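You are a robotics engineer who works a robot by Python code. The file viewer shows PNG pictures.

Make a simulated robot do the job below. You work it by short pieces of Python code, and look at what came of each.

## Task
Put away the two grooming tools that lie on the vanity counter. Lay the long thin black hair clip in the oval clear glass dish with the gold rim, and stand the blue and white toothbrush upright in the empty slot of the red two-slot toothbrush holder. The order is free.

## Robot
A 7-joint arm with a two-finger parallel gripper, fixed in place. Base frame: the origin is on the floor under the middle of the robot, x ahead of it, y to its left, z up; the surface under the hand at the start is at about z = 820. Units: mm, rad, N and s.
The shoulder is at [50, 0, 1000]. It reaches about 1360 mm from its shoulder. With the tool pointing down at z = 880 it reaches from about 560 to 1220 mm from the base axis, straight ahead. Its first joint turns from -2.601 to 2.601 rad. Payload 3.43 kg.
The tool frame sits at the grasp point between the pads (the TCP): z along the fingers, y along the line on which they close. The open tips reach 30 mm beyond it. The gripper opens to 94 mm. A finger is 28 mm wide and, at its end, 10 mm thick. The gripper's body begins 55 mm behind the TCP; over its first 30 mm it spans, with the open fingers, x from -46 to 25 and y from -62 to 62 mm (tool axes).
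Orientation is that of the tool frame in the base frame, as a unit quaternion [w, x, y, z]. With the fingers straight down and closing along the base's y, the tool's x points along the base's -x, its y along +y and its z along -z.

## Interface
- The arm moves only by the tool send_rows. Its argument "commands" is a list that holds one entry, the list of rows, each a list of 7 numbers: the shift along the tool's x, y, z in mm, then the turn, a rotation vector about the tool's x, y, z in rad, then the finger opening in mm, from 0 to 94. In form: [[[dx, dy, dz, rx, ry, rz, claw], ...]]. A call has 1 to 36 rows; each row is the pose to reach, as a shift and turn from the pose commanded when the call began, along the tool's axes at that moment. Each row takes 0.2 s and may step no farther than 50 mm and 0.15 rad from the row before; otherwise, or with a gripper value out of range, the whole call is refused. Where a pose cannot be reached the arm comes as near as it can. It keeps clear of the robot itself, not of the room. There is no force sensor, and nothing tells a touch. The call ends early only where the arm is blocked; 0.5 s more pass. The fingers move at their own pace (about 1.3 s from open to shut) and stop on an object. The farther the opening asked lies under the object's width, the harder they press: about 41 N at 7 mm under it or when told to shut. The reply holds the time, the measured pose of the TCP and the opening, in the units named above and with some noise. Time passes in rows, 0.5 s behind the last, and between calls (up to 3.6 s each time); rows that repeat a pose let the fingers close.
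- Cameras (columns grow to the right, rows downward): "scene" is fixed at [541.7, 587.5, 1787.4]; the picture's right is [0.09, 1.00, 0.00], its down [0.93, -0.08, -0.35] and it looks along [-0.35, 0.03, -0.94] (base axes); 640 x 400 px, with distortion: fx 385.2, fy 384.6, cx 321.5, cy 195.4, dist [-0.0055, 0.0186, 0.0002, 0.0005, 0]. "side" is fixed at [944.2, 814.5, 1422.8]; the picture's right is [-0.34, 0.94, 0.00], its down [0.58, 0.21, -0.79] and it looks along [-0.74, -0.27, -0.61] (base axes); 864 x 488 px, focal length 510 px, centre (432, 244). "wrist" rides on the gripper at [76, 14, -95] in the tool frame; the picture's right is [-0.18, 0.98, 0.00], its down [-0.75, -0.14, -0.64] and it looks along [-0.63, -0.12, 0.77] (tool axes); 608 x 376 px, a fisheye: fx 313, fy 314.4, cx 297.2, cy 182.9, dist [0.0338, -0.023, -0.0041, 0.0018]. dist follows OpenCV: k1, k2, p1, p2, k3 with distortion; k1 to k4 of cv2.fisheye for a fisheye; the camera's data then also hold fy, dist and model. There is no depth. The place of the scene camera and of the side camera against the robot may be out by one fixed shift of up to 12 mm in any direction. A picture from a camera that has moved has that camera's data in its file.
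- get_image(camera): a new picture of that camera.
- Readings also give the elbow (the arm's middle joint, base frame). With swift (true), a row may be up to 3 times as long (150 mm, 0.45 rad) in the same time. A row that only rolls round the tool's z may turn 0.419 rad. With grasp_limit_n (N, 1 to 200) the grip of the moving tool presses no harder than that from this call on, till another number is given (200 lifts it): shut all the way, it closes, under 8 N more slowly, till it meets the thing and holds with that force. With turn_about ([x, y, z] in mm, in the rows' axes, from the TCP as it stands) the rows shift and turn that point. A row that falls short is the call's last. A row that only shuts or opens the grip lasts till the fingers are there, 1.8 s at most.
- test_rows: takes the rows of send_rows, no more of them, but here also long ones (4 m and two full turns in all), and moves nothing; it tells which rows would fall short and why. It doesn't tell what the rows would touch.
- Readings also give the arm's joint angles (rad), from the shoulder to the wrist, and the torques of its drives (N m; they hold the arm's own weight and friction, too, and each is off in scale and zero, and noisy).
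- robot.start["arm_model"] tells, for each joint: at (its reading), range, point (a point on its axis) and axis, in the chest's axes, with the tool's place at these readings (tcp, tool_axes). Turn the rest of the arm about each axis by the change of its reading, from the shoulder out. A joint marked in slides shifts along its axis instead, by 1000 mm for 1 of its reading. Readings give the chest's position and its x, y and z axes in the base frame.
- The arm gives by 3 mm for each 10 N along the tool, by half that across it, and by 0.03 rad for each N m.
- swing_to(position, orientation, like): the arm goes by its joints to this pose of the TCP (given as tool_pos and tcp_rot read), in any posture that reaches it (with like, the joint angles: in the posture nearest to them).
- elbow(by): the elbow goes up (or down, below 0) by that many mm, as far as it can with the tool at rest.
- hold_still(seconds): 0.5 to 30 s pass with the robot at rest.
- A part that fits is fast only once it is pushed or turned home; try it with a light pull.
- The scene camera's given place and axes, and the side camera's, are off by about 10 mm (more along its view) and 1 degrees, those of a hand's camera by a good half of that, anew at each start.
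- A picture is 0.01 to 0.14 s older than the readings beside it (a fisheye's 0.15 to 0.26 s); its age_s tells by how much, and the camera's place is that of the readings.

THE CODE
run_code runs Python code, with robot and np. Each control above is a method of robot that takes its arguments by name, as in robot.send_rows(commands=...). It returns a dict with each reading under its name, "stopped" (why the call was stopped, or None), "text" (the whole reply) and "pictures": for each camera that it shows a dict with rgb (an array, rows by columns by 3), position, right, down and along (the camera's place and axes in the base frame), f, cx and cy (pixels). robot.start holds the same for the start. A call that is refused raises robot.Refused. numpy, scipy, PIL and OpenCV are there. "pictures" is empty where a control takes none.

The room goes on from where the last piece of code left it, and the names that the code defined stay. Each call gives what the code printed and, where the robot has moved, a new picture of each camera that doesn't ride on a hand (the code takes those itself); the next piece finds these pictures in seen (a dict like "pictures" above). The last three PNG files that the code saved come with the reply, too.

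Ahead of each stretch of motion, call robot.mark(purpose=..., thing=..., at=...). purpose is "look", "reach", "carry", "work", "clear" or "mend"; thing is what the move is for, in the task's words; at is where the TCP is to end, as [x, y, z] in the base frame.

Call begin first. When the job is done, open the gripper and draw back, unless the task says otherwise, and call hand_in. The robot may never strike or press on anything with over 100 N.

Request:
begin()

```text
The code runs in /workdir/runs/start0.
clock: 0.0
tool_pos: [351.5, 637.6, 1038.9]
tcp_rot: [-0.001, 0.0, 1.0, 0.0]
gripper_width: 94.0
joint angles: [-1.129, 1.897, 0.122, 0.122, 0.0, -1.897, 1.129]
joint torques: [-0.13, 23.72, 12.61, 8.55, -0.04, -0.04, 0.06]
elbow: [310.4, 553.2, 1210.1]
chest position: [-1.1, 0.2, 1000.9]
chest axes: [[1.0, 0.0, 0.0], [0.0, 1.0, 0.0], [0.0, 0.0, 1.0]]
at 0 s; pictures: scene, side
```

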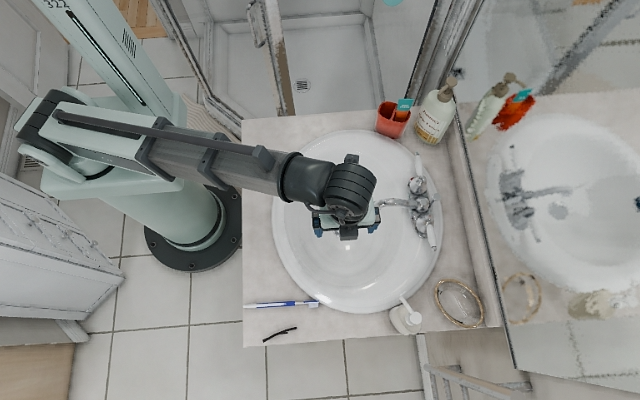

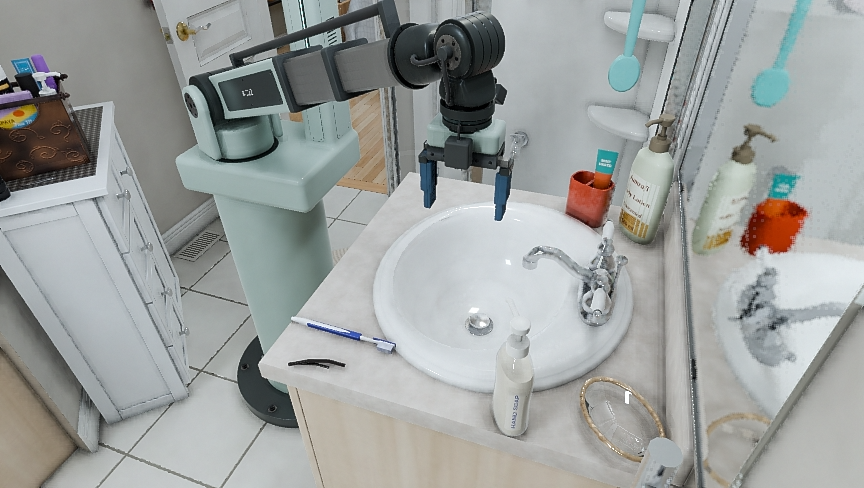

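```python
import cv2, json
from PIL import Image
print(robot.start.keys())
print(robot.start['arm_model'])
print(robot.start['text'])
P={}
for c in ['scene','side','wrist']:
    r=robot.get_image(camera=c)
    P[c]=r['pictures'][c]
    print(c,{k:v for k,v in P[c].items() if k!='rgb'})
def save(img,name,box=None,s=1):
    if box is not None:
        x0,y0,x1,y1=box; img=img[y0:y1,x0:x1]
    img=cv2.resize(img,None,fx=s,fy=s,interpolation=cv2.INTER_CUBIC)
    Image.fromarray(img).save(name)
save(P['scene']['rgb'],'a.png',(220,70,520,370),4)
save(P['side']['rgb'],'b.png',(240,100,720,488),3)
save(P['wrist']['rgb'],'c.png',None,2)
```

```text
dict_keys(['stopped', 'text', 'clock', 'tool_pos', 'tcp_rot', 'gripper_width', 'joint angles', 'joint torques', 'elbow', 'chest position', 'chest axes', 'pictures', 'arm_model'])
{'at': [-1.12923, 1.89752, 0.12235, 0.12235, -0.00035, -1.89717, 1.1287], 'range': [[-2.56563, 2.56563], [0.66323, 2.40855], [0.0, 0.33161], [0.0, 0.33161], [-2.86234, 2.86234], [-2.00713, 2.00713], [-3.00197, 3.00197]], 'point': [[50.0, 0.0, -130.0], [50.0, 0.0, 0.0], [253.3, 430.1, 161.3], [310.9, 552.0, 207.0], [310.9, 552.0, 207.0], [351.4, 637.6, 239.1], [351.4, 637.7, 174.1]], 'axis': [[0.0, 0.0, -1.0], [0.9041, -0.4273, 0.0], [0.4047, 0.8562, 0.321], [0.4047, 0.8562, 0.321], [0.4047, 0.8562, 0.321], [0.904, -0.4274, 0.0003], [0.0004, 0.0002, -1.0]], 'slides': [False, False, True, True, False, False, False], 'tcp': [351.5, 637.7, 39.1], 'tool_axes': [[-1.0, -0.0004, -0.0004], [-0.0004, 1.0, 0.0002], [0.0004, 0.0002, -1.0]]}
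clock: 0.0
tool_pos: [351.5, 637.6, 1038.9]
tcp_rot: [-0.001, 0.0, 1.0, 0.0]
gripper_width: 94.0
joint angles: [-1.129, 1.897, 0.122, 0.122, 0.0, -1.897, 1.129]
joint torques: [-0.13, 23.72, 12.61, 8.55, -0.04, -0.04, 0.06]
elbow: [310.4, 553.2, 1210.1]
chest position: [-1.1, 0.2, 1000.9]
chest axes: [[1.0, 0.0, 0.0], [0.0, 1.0, 0.0], [0.0, 0.0, 1.0]]
scene {'position': array([ 541.7,  587.5, 1787.4]), 'right': array([0.0888, 0.9961, 0.    ]), 'down': array([ 0.9314, -0.083 , -0.3544]), 'along': array([-0.353 ,  0.0315, -0.9351]), 'f': 385.2, 'cx': 321.5, 'cy': 195.4, 'fy': 384.6, 'dist': array([-0.0055,  0.0186,  0.0002,  0.0005,  0.    ]), 'model': 'radial', 'age_s': 0.014}
side {'position': array([ 944.2,  814.5, 1422.8]), 'right': array([-0.337 ,  0.9415,  0.    ]), 'down': array([ 0.5769,  0.2065, -0.7903]), 'along': array([-0.7441, -0.2663, -0.6127]), 'f': 509.5, 'cx': 432.0, 'cy': 244.0, 'age_s': 0.043}
wrist {'position': array([ 275.9,  652.9, 1134.2]), 'right': array([1.829e-01, 9.831e-01, 4.000e-04]), 'down': array([ 0.7536, -0.1405,  0.6422]), 'along': array([ 0.6314, -0.1172, -0.7666]), 'f': 313.0, 'cx': 297.2, 'cy': 182.9, 'fy': 314.4, 'dist': array([ 0.0338, -0.023 , -0.0041,  0.0018]), 'model': 'fisheye', 'age_s': 0.2}
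at 0 s; pictures: a.png, b.png, c.png
```

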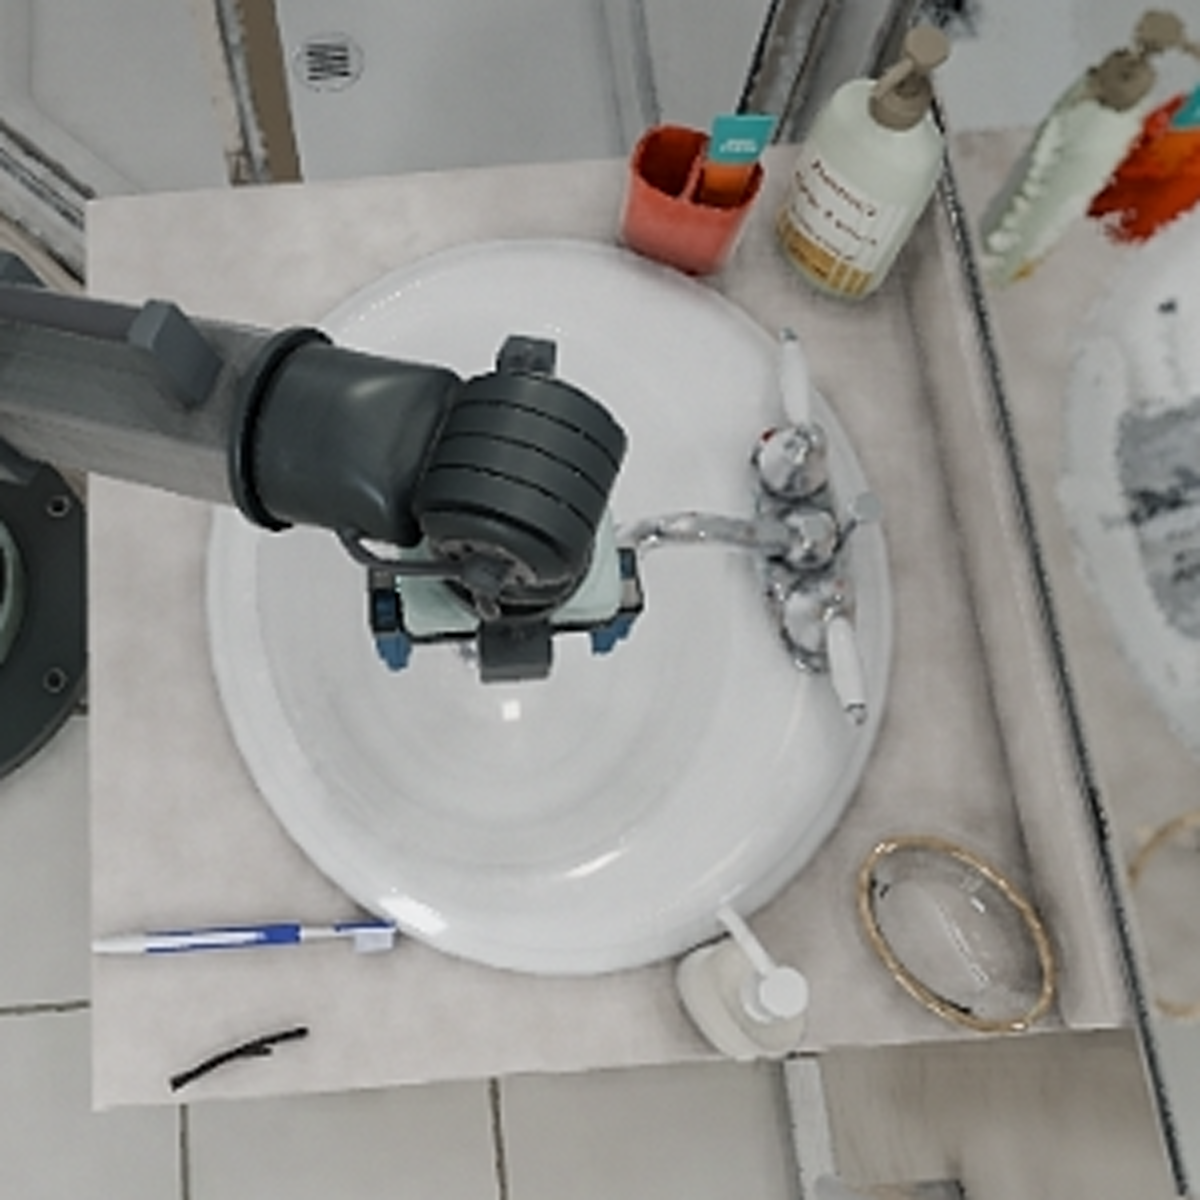

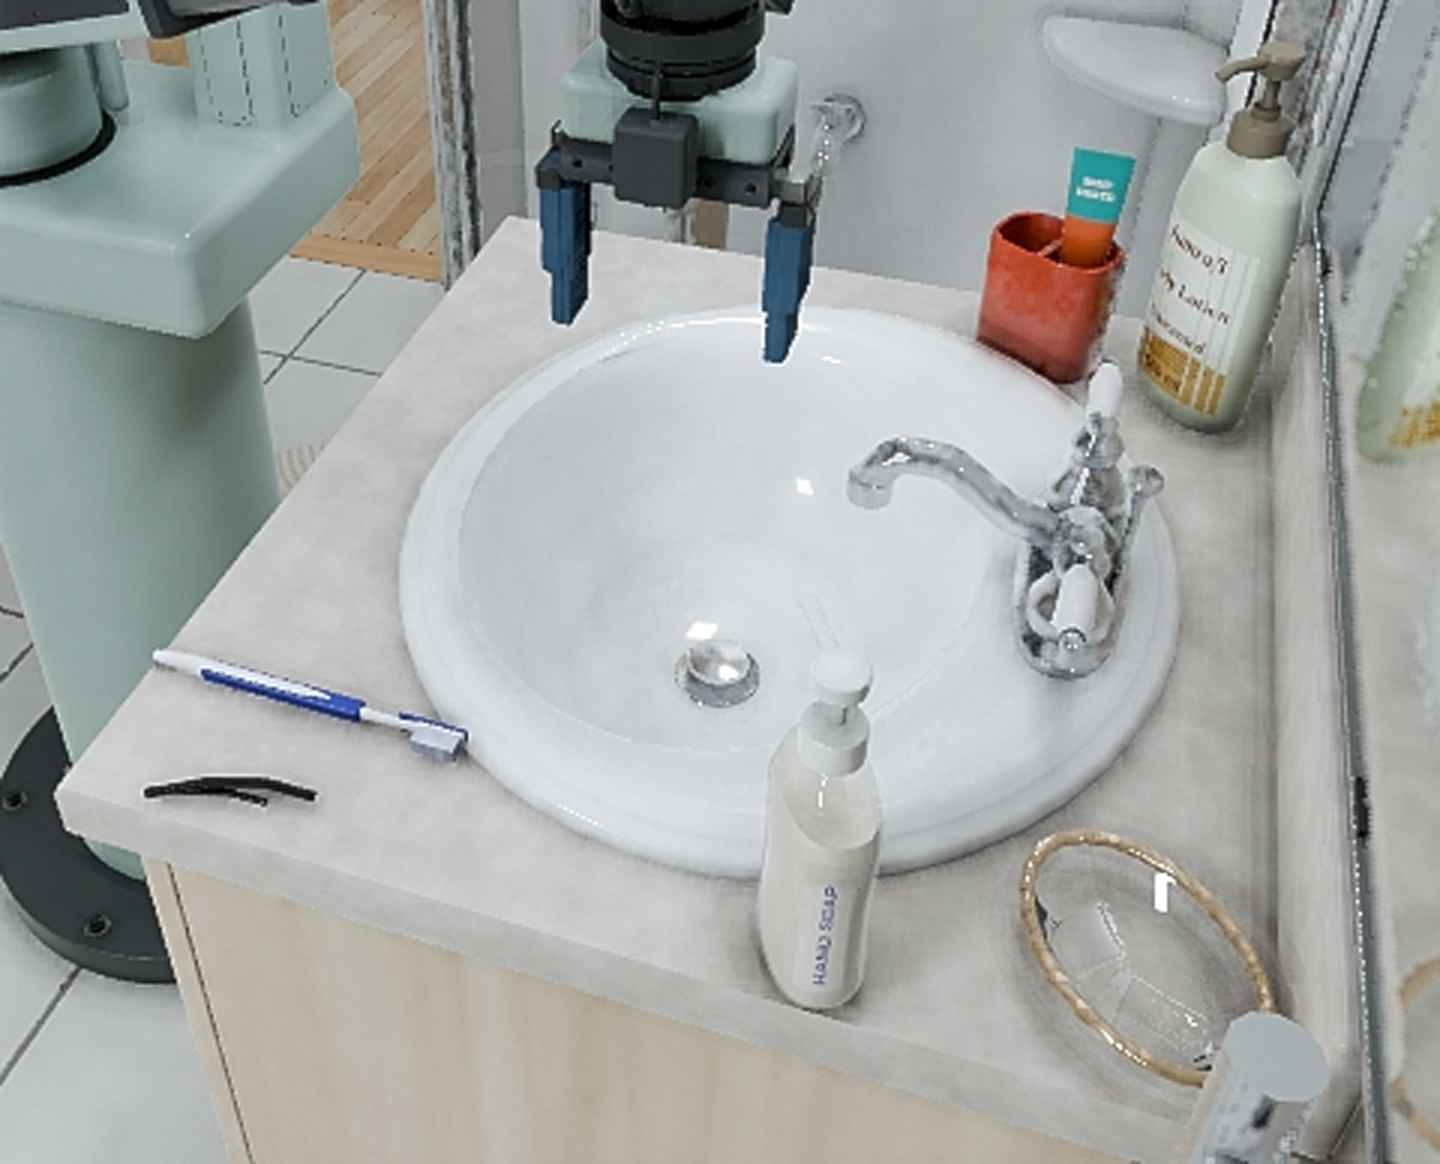

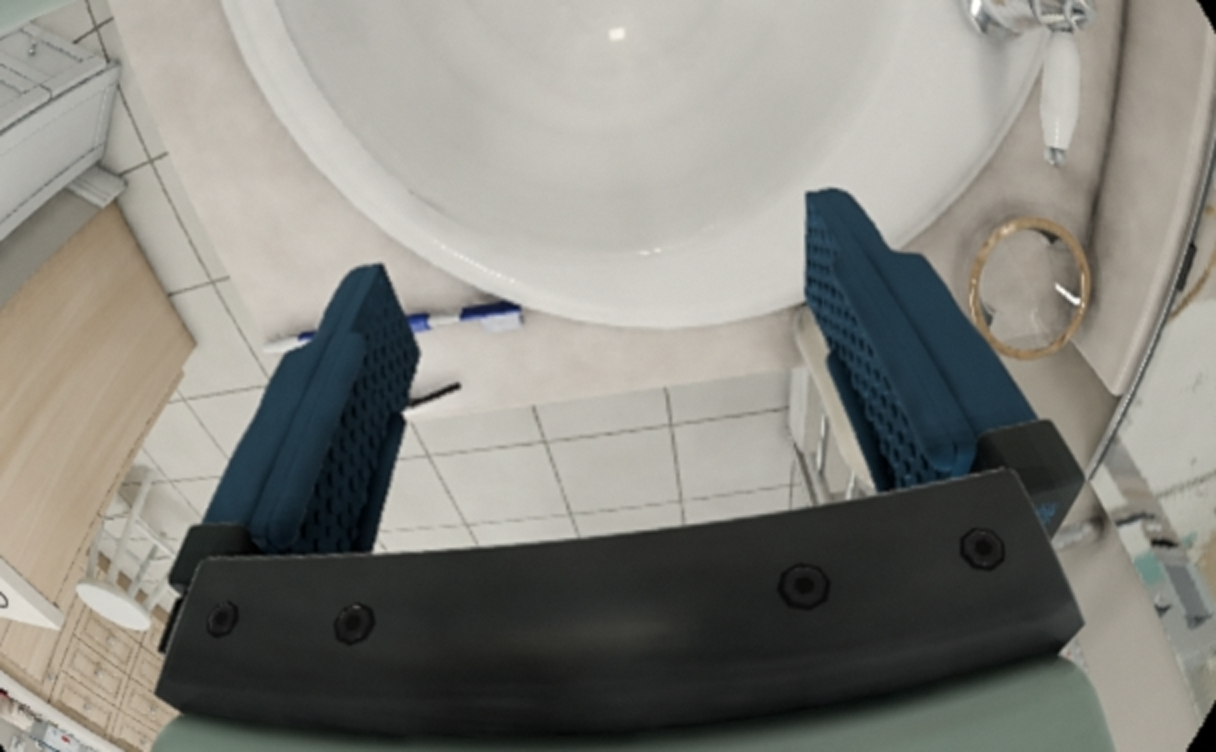

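```python
from scipy.spatial.transform import Rotation as Rot
def Rcam(p): return np.array([p['right'],p['down'],p['along']])
def proj(p,X):
    X=np.atleast_2d(np.array(X,float)); c=(X-p['position'])@Rcam(p).T
    m=p.get('model'); fx=p['f']; fy=p.get('fy',fx)
    x=c[:,0]/c[:,2]; y=c[:,1]/c[:,2]
    if m=='fisheye':
        rr=np.hypot(c[:,0],c[:,1]); th=np.arctan2(rr,c[:,2]); k=p['dist']
        td=th*(1+k[0]*th**2+k[1]*th**4+k[2]*th**6+k[3]*th**8)
        x=td*c[:,0]/rr; y=td*c[:,1]/rr
    elif m=='radial':
        k1,k2,p1,p2,k3=p['dist']; r2=x*x+y*y; d=1+k1*r2+k2*r2**2+k3*r2**3
        x,y=x*d+2*p1*x*y+p2*(r2+2*x*x), y*d+p1*(r2+2*y*y)+2*p2*x*y
    return np.c_[fx*x+p['cx'],fy*y+p['cy']]
def ray(p,uv):
    fx=p['f']; fy=p.get('fy',fx); m=p.get('model')
    x=(uv[0]-p['cx'])/fx; y=(uv[1]-p['cy'])/fy
    if m=='fisheye':
        td=np.hypot(x,y); th=td; k=p['dist']
        for i in range(30): th=td/(1+k[0]*th**2+k[1]*th**4+k[2]*th**6+k[3]*th**8)
        d=np.array([np.sin(th)*x/td,np.sin(th)*y/td,np.cos(th)])
    elif m=='radial':
        K=np.array([[fx,0,p['cx']],[0,fy,p['cy']],[0,0,1.]])
        q=cv2.undistortPoints(np.array([[uv]],float),K,np.array(p['dist'],float))[0,0]
        d=np.array([q[0],q[1],1])
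    else: d=np.array([x,y,1])
    d=Rcam(p).T@d
    return d/np.linalg.norm(d)
def onz(p,uv,z):
    d=ray(p,uv); o=np.array(p['position']); return o+d*(z-o[2])/d[2]
def tri(obs):
    A=np.zeros((3,3)); b=np.zeros(3)
    for p,uv in obs:
        d=ray(p,uv); M=np.eye(3)-np.outer(d,d); A+=M; b+=M@p['position']
    X=np.linalg.solve(A,b)
    return X,[np.round(proj(p,X)[0]-uv,1) for p,uv in obs]
def avg(c,n=8):
    ims=[robot.get_image(camera=c)['pictures'][c] for i in range(n)]
    p=dict(ims[-1]); p['rgb']=np.mean([i['rgb'].astype(float) for i in ims],0).round().astype(np.uint8)
    for k in ['position','right','down','along']: p[k]=np.mean([i[k] for i in ims],0)
    return p
def zoom(p,name,box,s,pts=None,grid=10):
    img=p['rgb'] if isinstance(p,dict) else p
    x0,y0,x1,y1=box
    im=cv2.resize(img[y0:y1,x0:x1],None,fx=s,fy=s,interpolation=cv2.INTER_CUBIC).copy()
    if grid:
        for x in range((x0//grid+1)*grid,x1,grid):
            X=int((x-x0+.5)*s); cv2.line(im,(X,0),(X,8),(255,0,0),1); cv2.putText(im,str(x),(X-12,20),0,0.4,(255,0,0),1)
        for y in range((y0//grid+1)*grid,y1,grid):
            Y=int((y-y0+.5)*s); cv2.line(im,(0,Y),(8,Y),(255,0,0),1); cv2.putText(im,str(y),(10,Y+4),0,0.4,(255,0,0),1)
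    if pts is not None:
        for u,v in pts: cv2.circle(im,(int((u-x0+.5)*s),int((v-y0+.5)*s)),2,(0,255,0),-1)
    if name: Image.fromarray(im).save(name)
    return im
P0={c:avg(c,4) for c in ['scene','side','wrist']}
print(robot.get_image(camera='side')['text'])
zoom(P0['scene'],'a.png',(235,285,335,355),12)
zoom(P0['side'],'b.png',(250,300,410,390),8)
a=zoom(P0['scene'],None,(365,85,435,155),10); b=zoom(P0['side'],None,(550,140,650,240),7)
Image.fromarray(np.hstack([a,b])).save('c.png')
```

```text
taken
at 0 s; pictures: a.png, b.png, c.png
```

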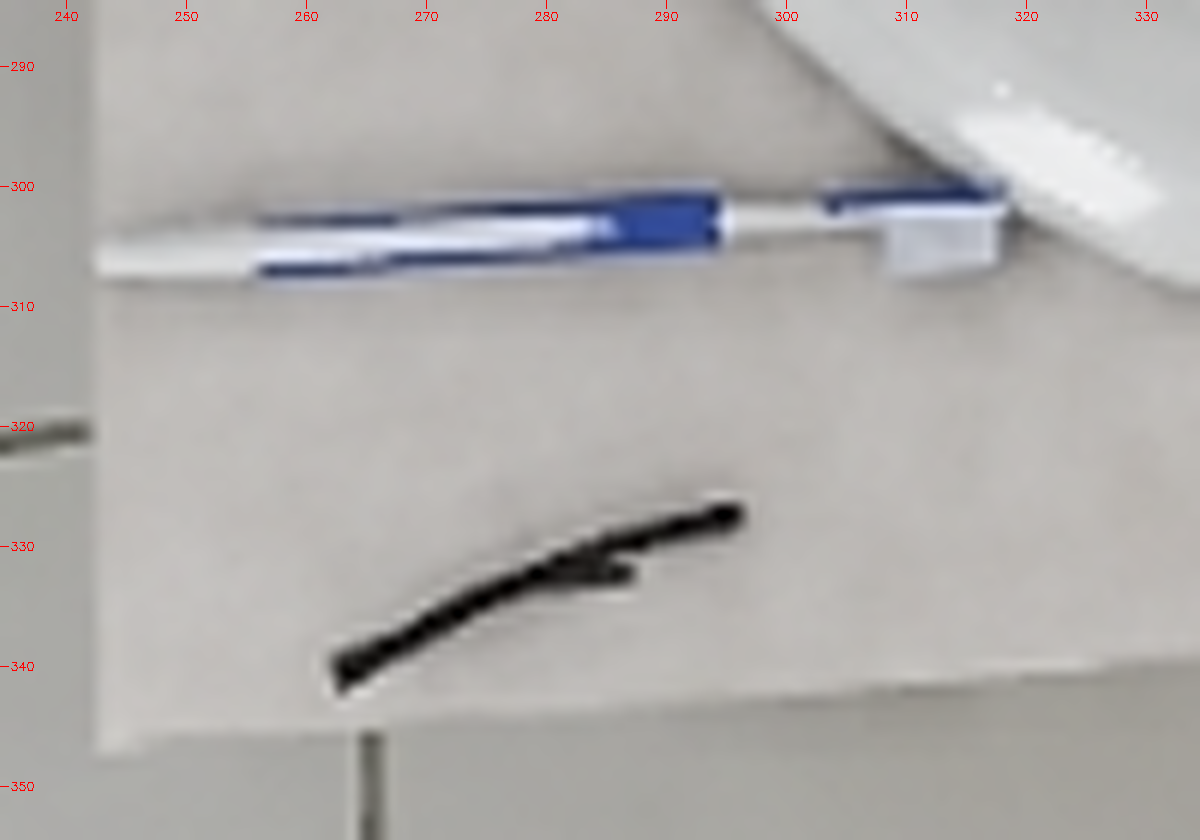

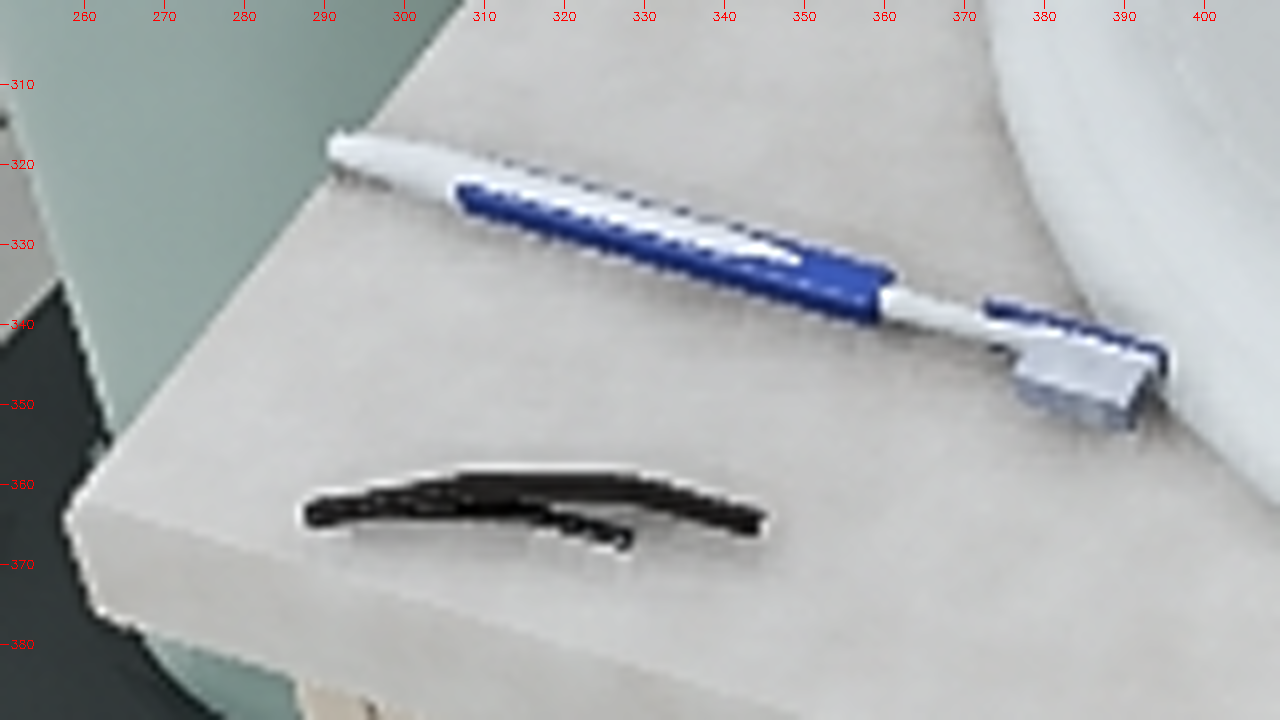

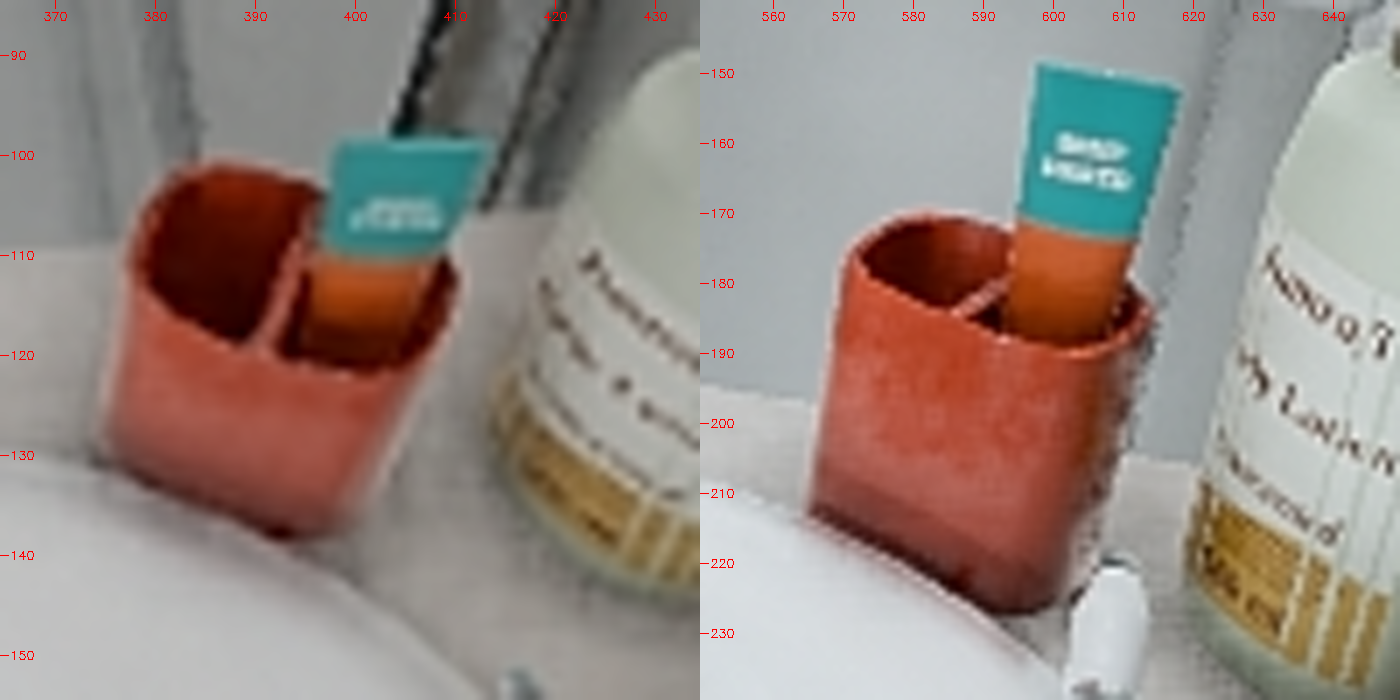

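```python
T0=np.array([351.5,637.6,1038.9])
tips=[T0+[sx,sy*47,-30] for sy in (-1,1) for sx in (-14,14)]+[T0+[sx,sy*57,-30] for sy in (-1,1) for sx in (-14,14)]
a=zoom(P0['scene'],None,(300,195,400,255),12,pts=proj(P0['scene'],tips)); 
b=zoom(P0['side'],None,(405,150,525,230),10,pts=proj(P0['side'],tips))
Image.fromarray(np.vstack([a,b])).save('a.png')
zoom(P0['wrist'],'b.png',(120,120,280,230),8,pts=proj(P0['wrist'],tips))
zoom(P0['wrist'],'c.png',(380,0,580,210),6,pts=proj(P0['wrist'],tips))
S,D,W=P0['scene'],P0['side'],P0['wrist']
feat={'tbend':[(242.5,306),(290.5,317.7)],'blue_end':[(294.5,302.5),(360.3,335.3)],'head':[(318.3,300.6),(395.3,343.8)],
'clipA':[(262.5,340.6),(288,363.3)],'clipB':[(296,327.2),(344.5,364.3)],'clipC':[(287,332.2),(328.3,366.5)],
'corner':[(242.8,346),(257.5,363)],'tubeL':[(397.7,98.5),(597.8,148.5)],'tubeR':[(413.6,98.6),(618,152.3)],'div':[(390,119.3),(585,185)],
'farcorner':[(241.5,120),(410,171.5)]}
for k,(u,v) in feat.items(): print(k,tri([(S,u),(D,v)]))
```

```text
tbend (array([448.00090538, 391.07001764, 792.72882389]), [array([-3. ,  2.5]), array([ 5.7, -0.8])])
blue_end (array([450.32830077, 522.25498701, 799.9204185 ]), [array([-2.5,  1.9]), array([ 4.7, -0.7])])
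head (array([450.32381805, 582.45819012, 802.27981556]), [array([-2.1,  1.5]), array([ 4. , -0.6])])
clipA (array([532.81144669, 438.37880339, 790.86652669]), [array([-2.8,  2.5]), array([ 5.6, -0.9])])
clipB (array([508.22603758, 522.40044078, 794.48589886]), [array([-2.3,  1.8]), array([ 4.6, -0.7])])
clipC (array([517.94232168, 499.41062854, 791.02457453]), [array([-2.4,  2. ]), array([ 4.8, -0.8])])
corner (array([541.69160389, 387.98571492, 781.28078077]), [array([-3.1,  2.9]), array([ 6.4, -1. ])])
tubeL (array([ -8.71161681, 822.38787689, 966.07874241]), [array([-2.7,  1.3]), array([ 3.8, -1.1])])
tubeR (array([ -3.62601745, 860.85927248, 967.51831892]), [array([-3. ,  1.4]), array([ 4.3, -1.3])])
div (array([  3.22308598, 813.68491234, 888.85007487]), [array([-2.6,  1.3]), array([ 3.9, -1. ])])
farcorner (array([-93.77386207, 394.90143151, 786.90712131]), [array([-2.8,  1.7]), array([ 3.9, -0.7])])
at 0 s; pictures: a.png, b.png, c.png
```

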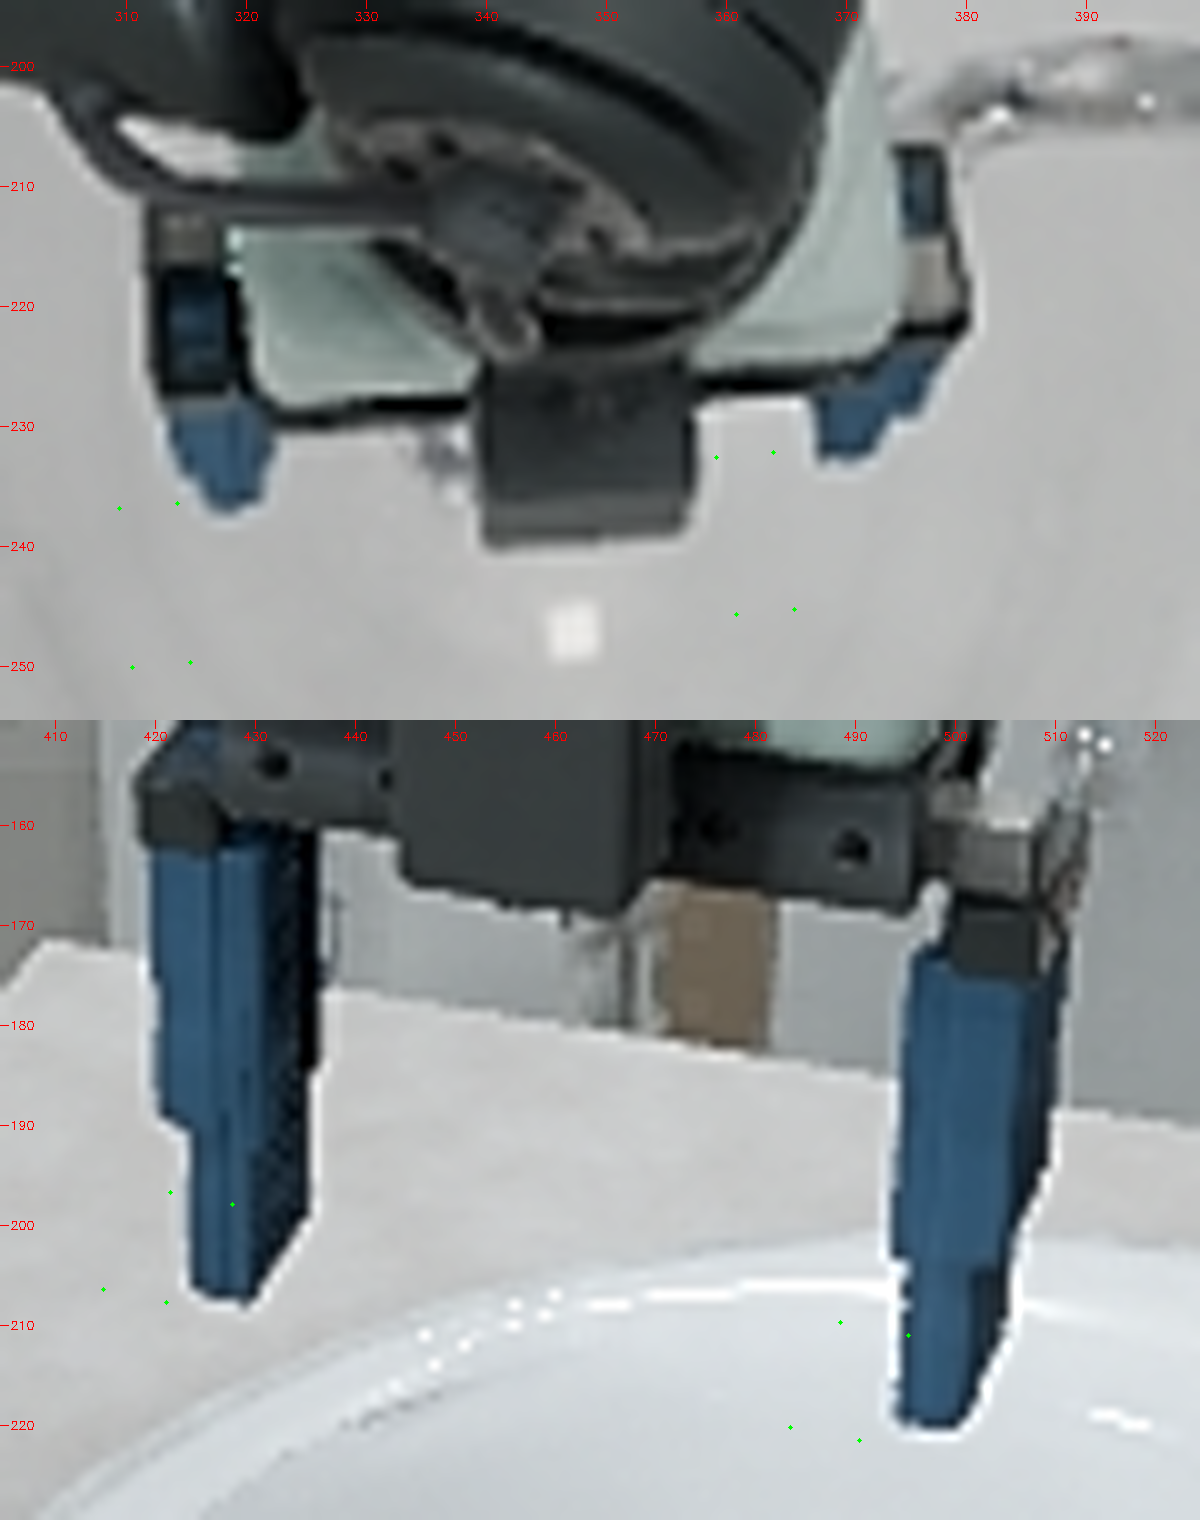

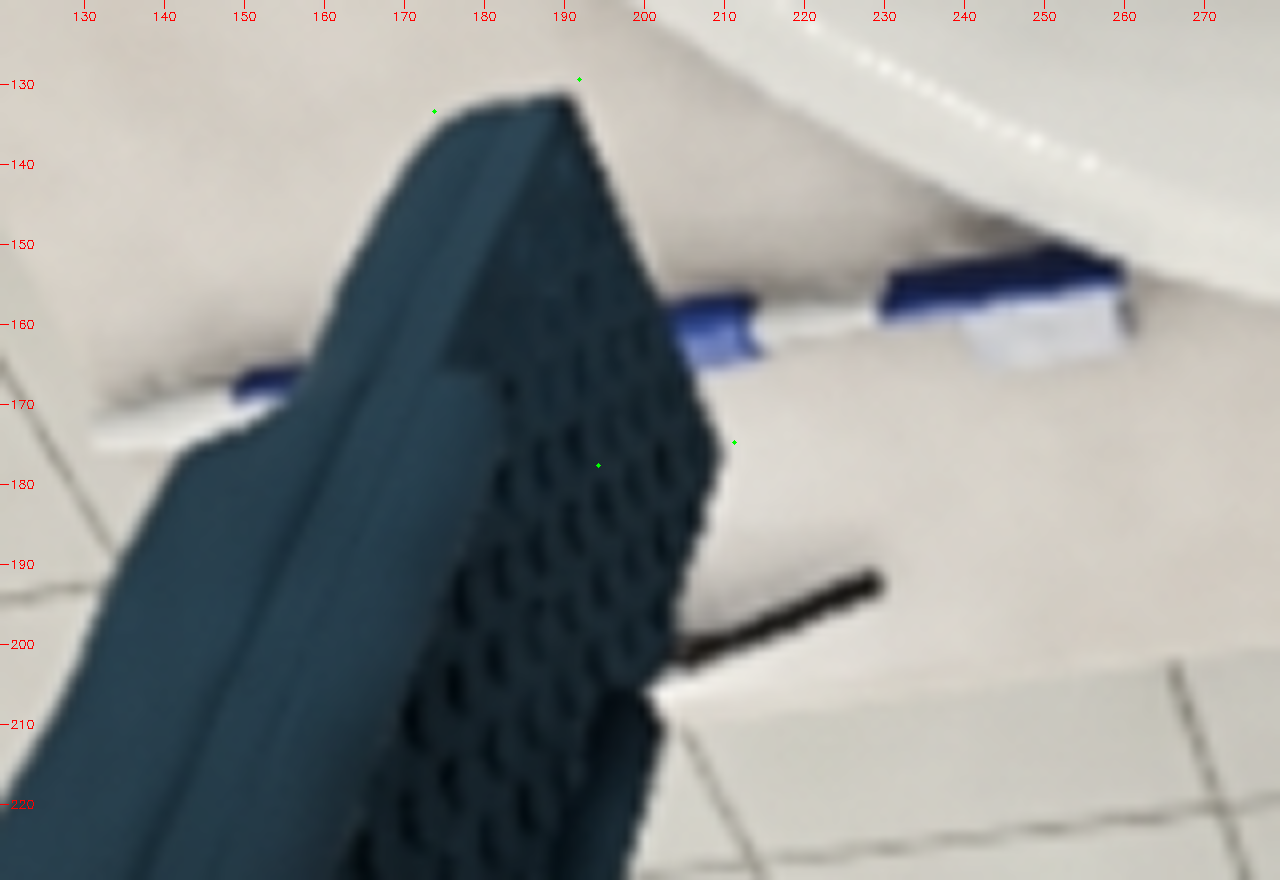

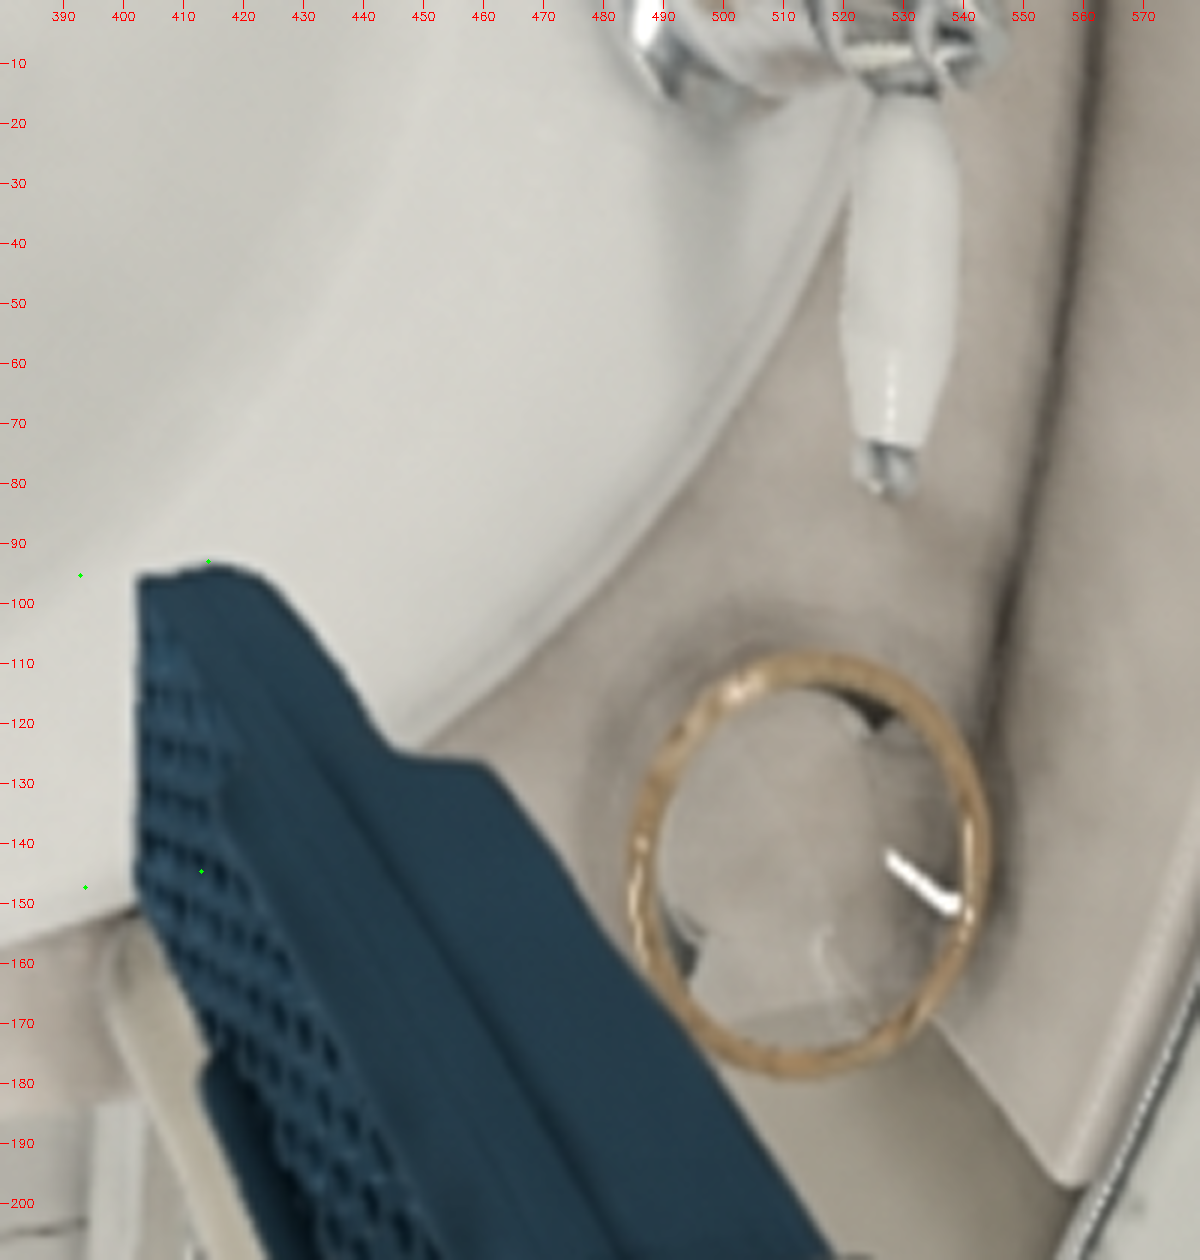

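```python
zoom(S,'a.png',(370,220,550,400),7)
zoom(D,'b.png',(480,210,760,488),5,grid=20)
zoom(W,'c.png',(330,130,608,376),5,grid=20)
```

```text
at 0 s; pictures: a.png, b.png, c.png
```

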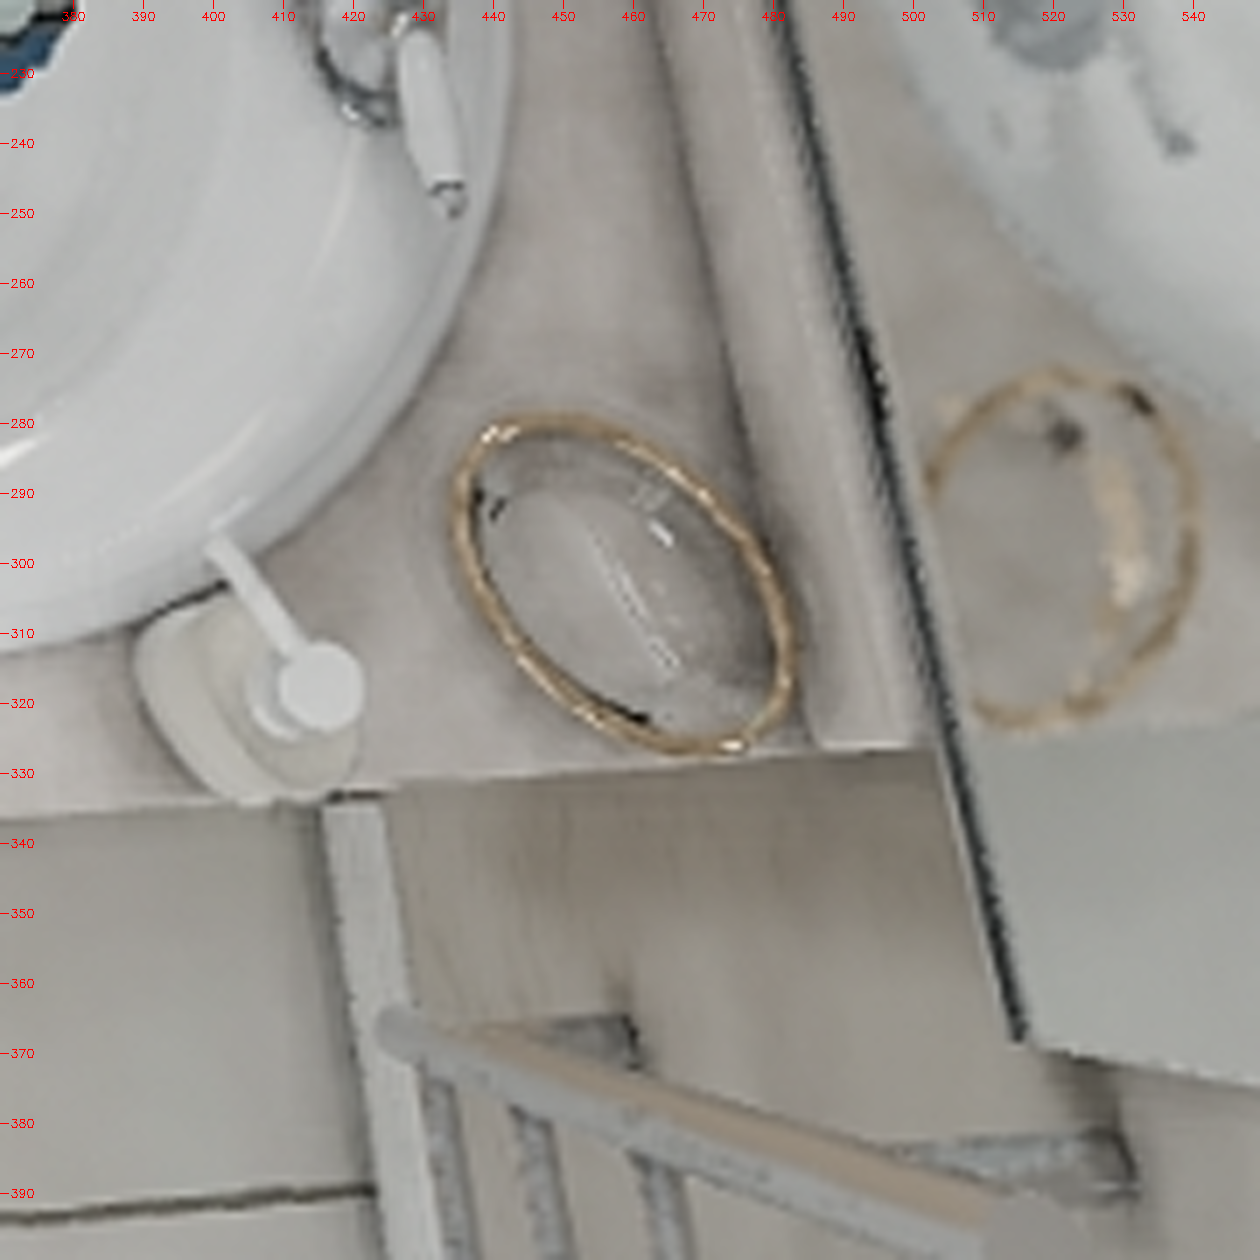

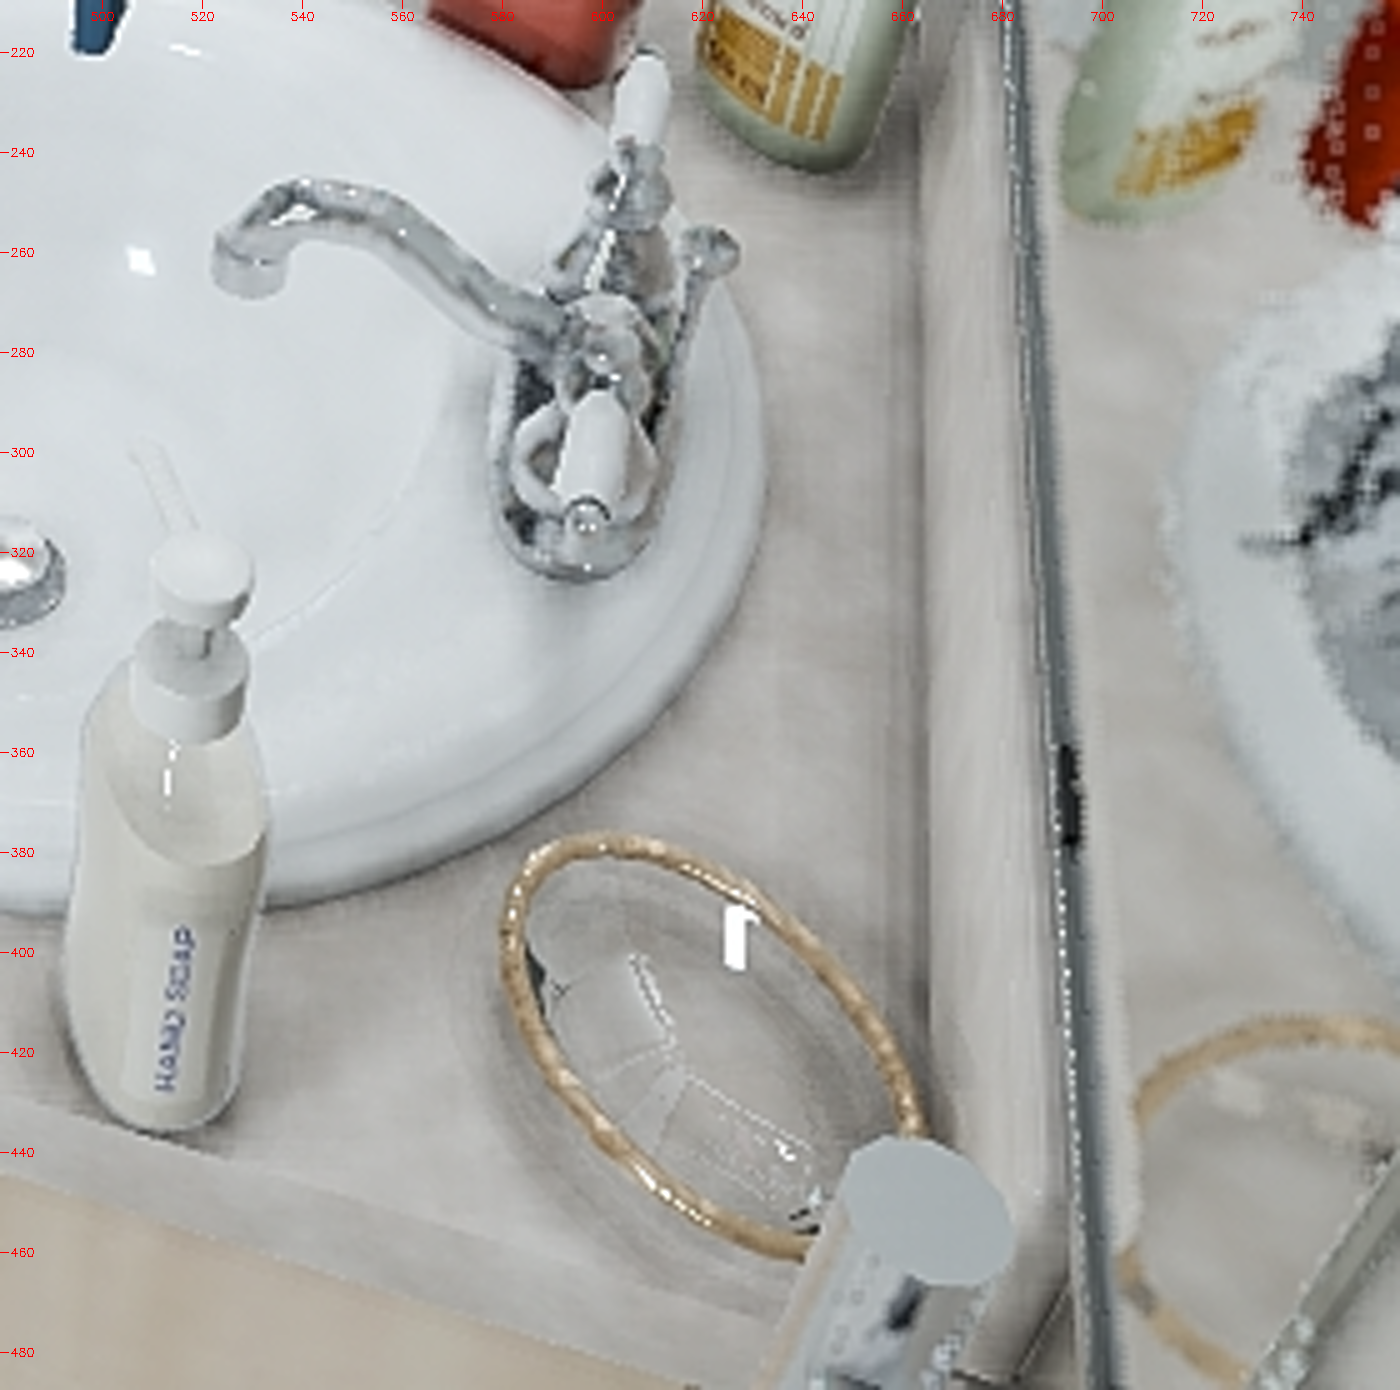

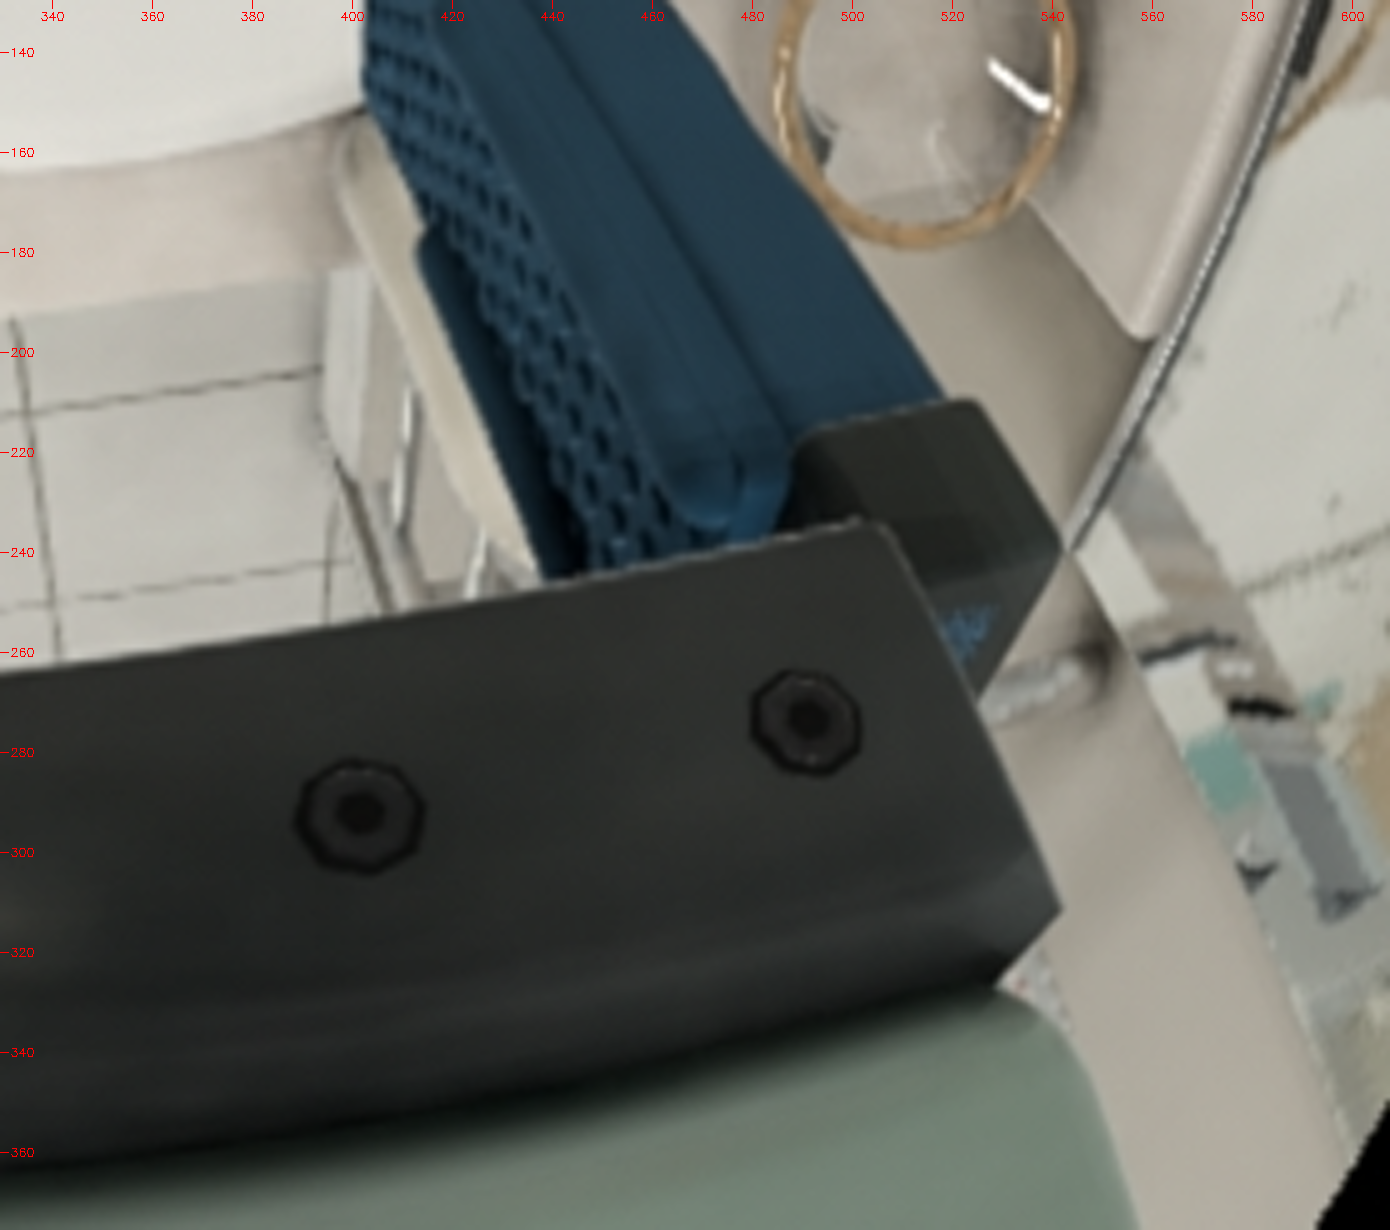

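```python
zoom(S,'a.png',(60,170,360,400),5,grid=20)
zoom(D,'b.png',(80,220,360,488),5,grid=20)
zoom(S,'c.png',(360,0,560,220),6,grid=20)
```

```text
at 0 s; pictures: a.png, b.png, c.png
```

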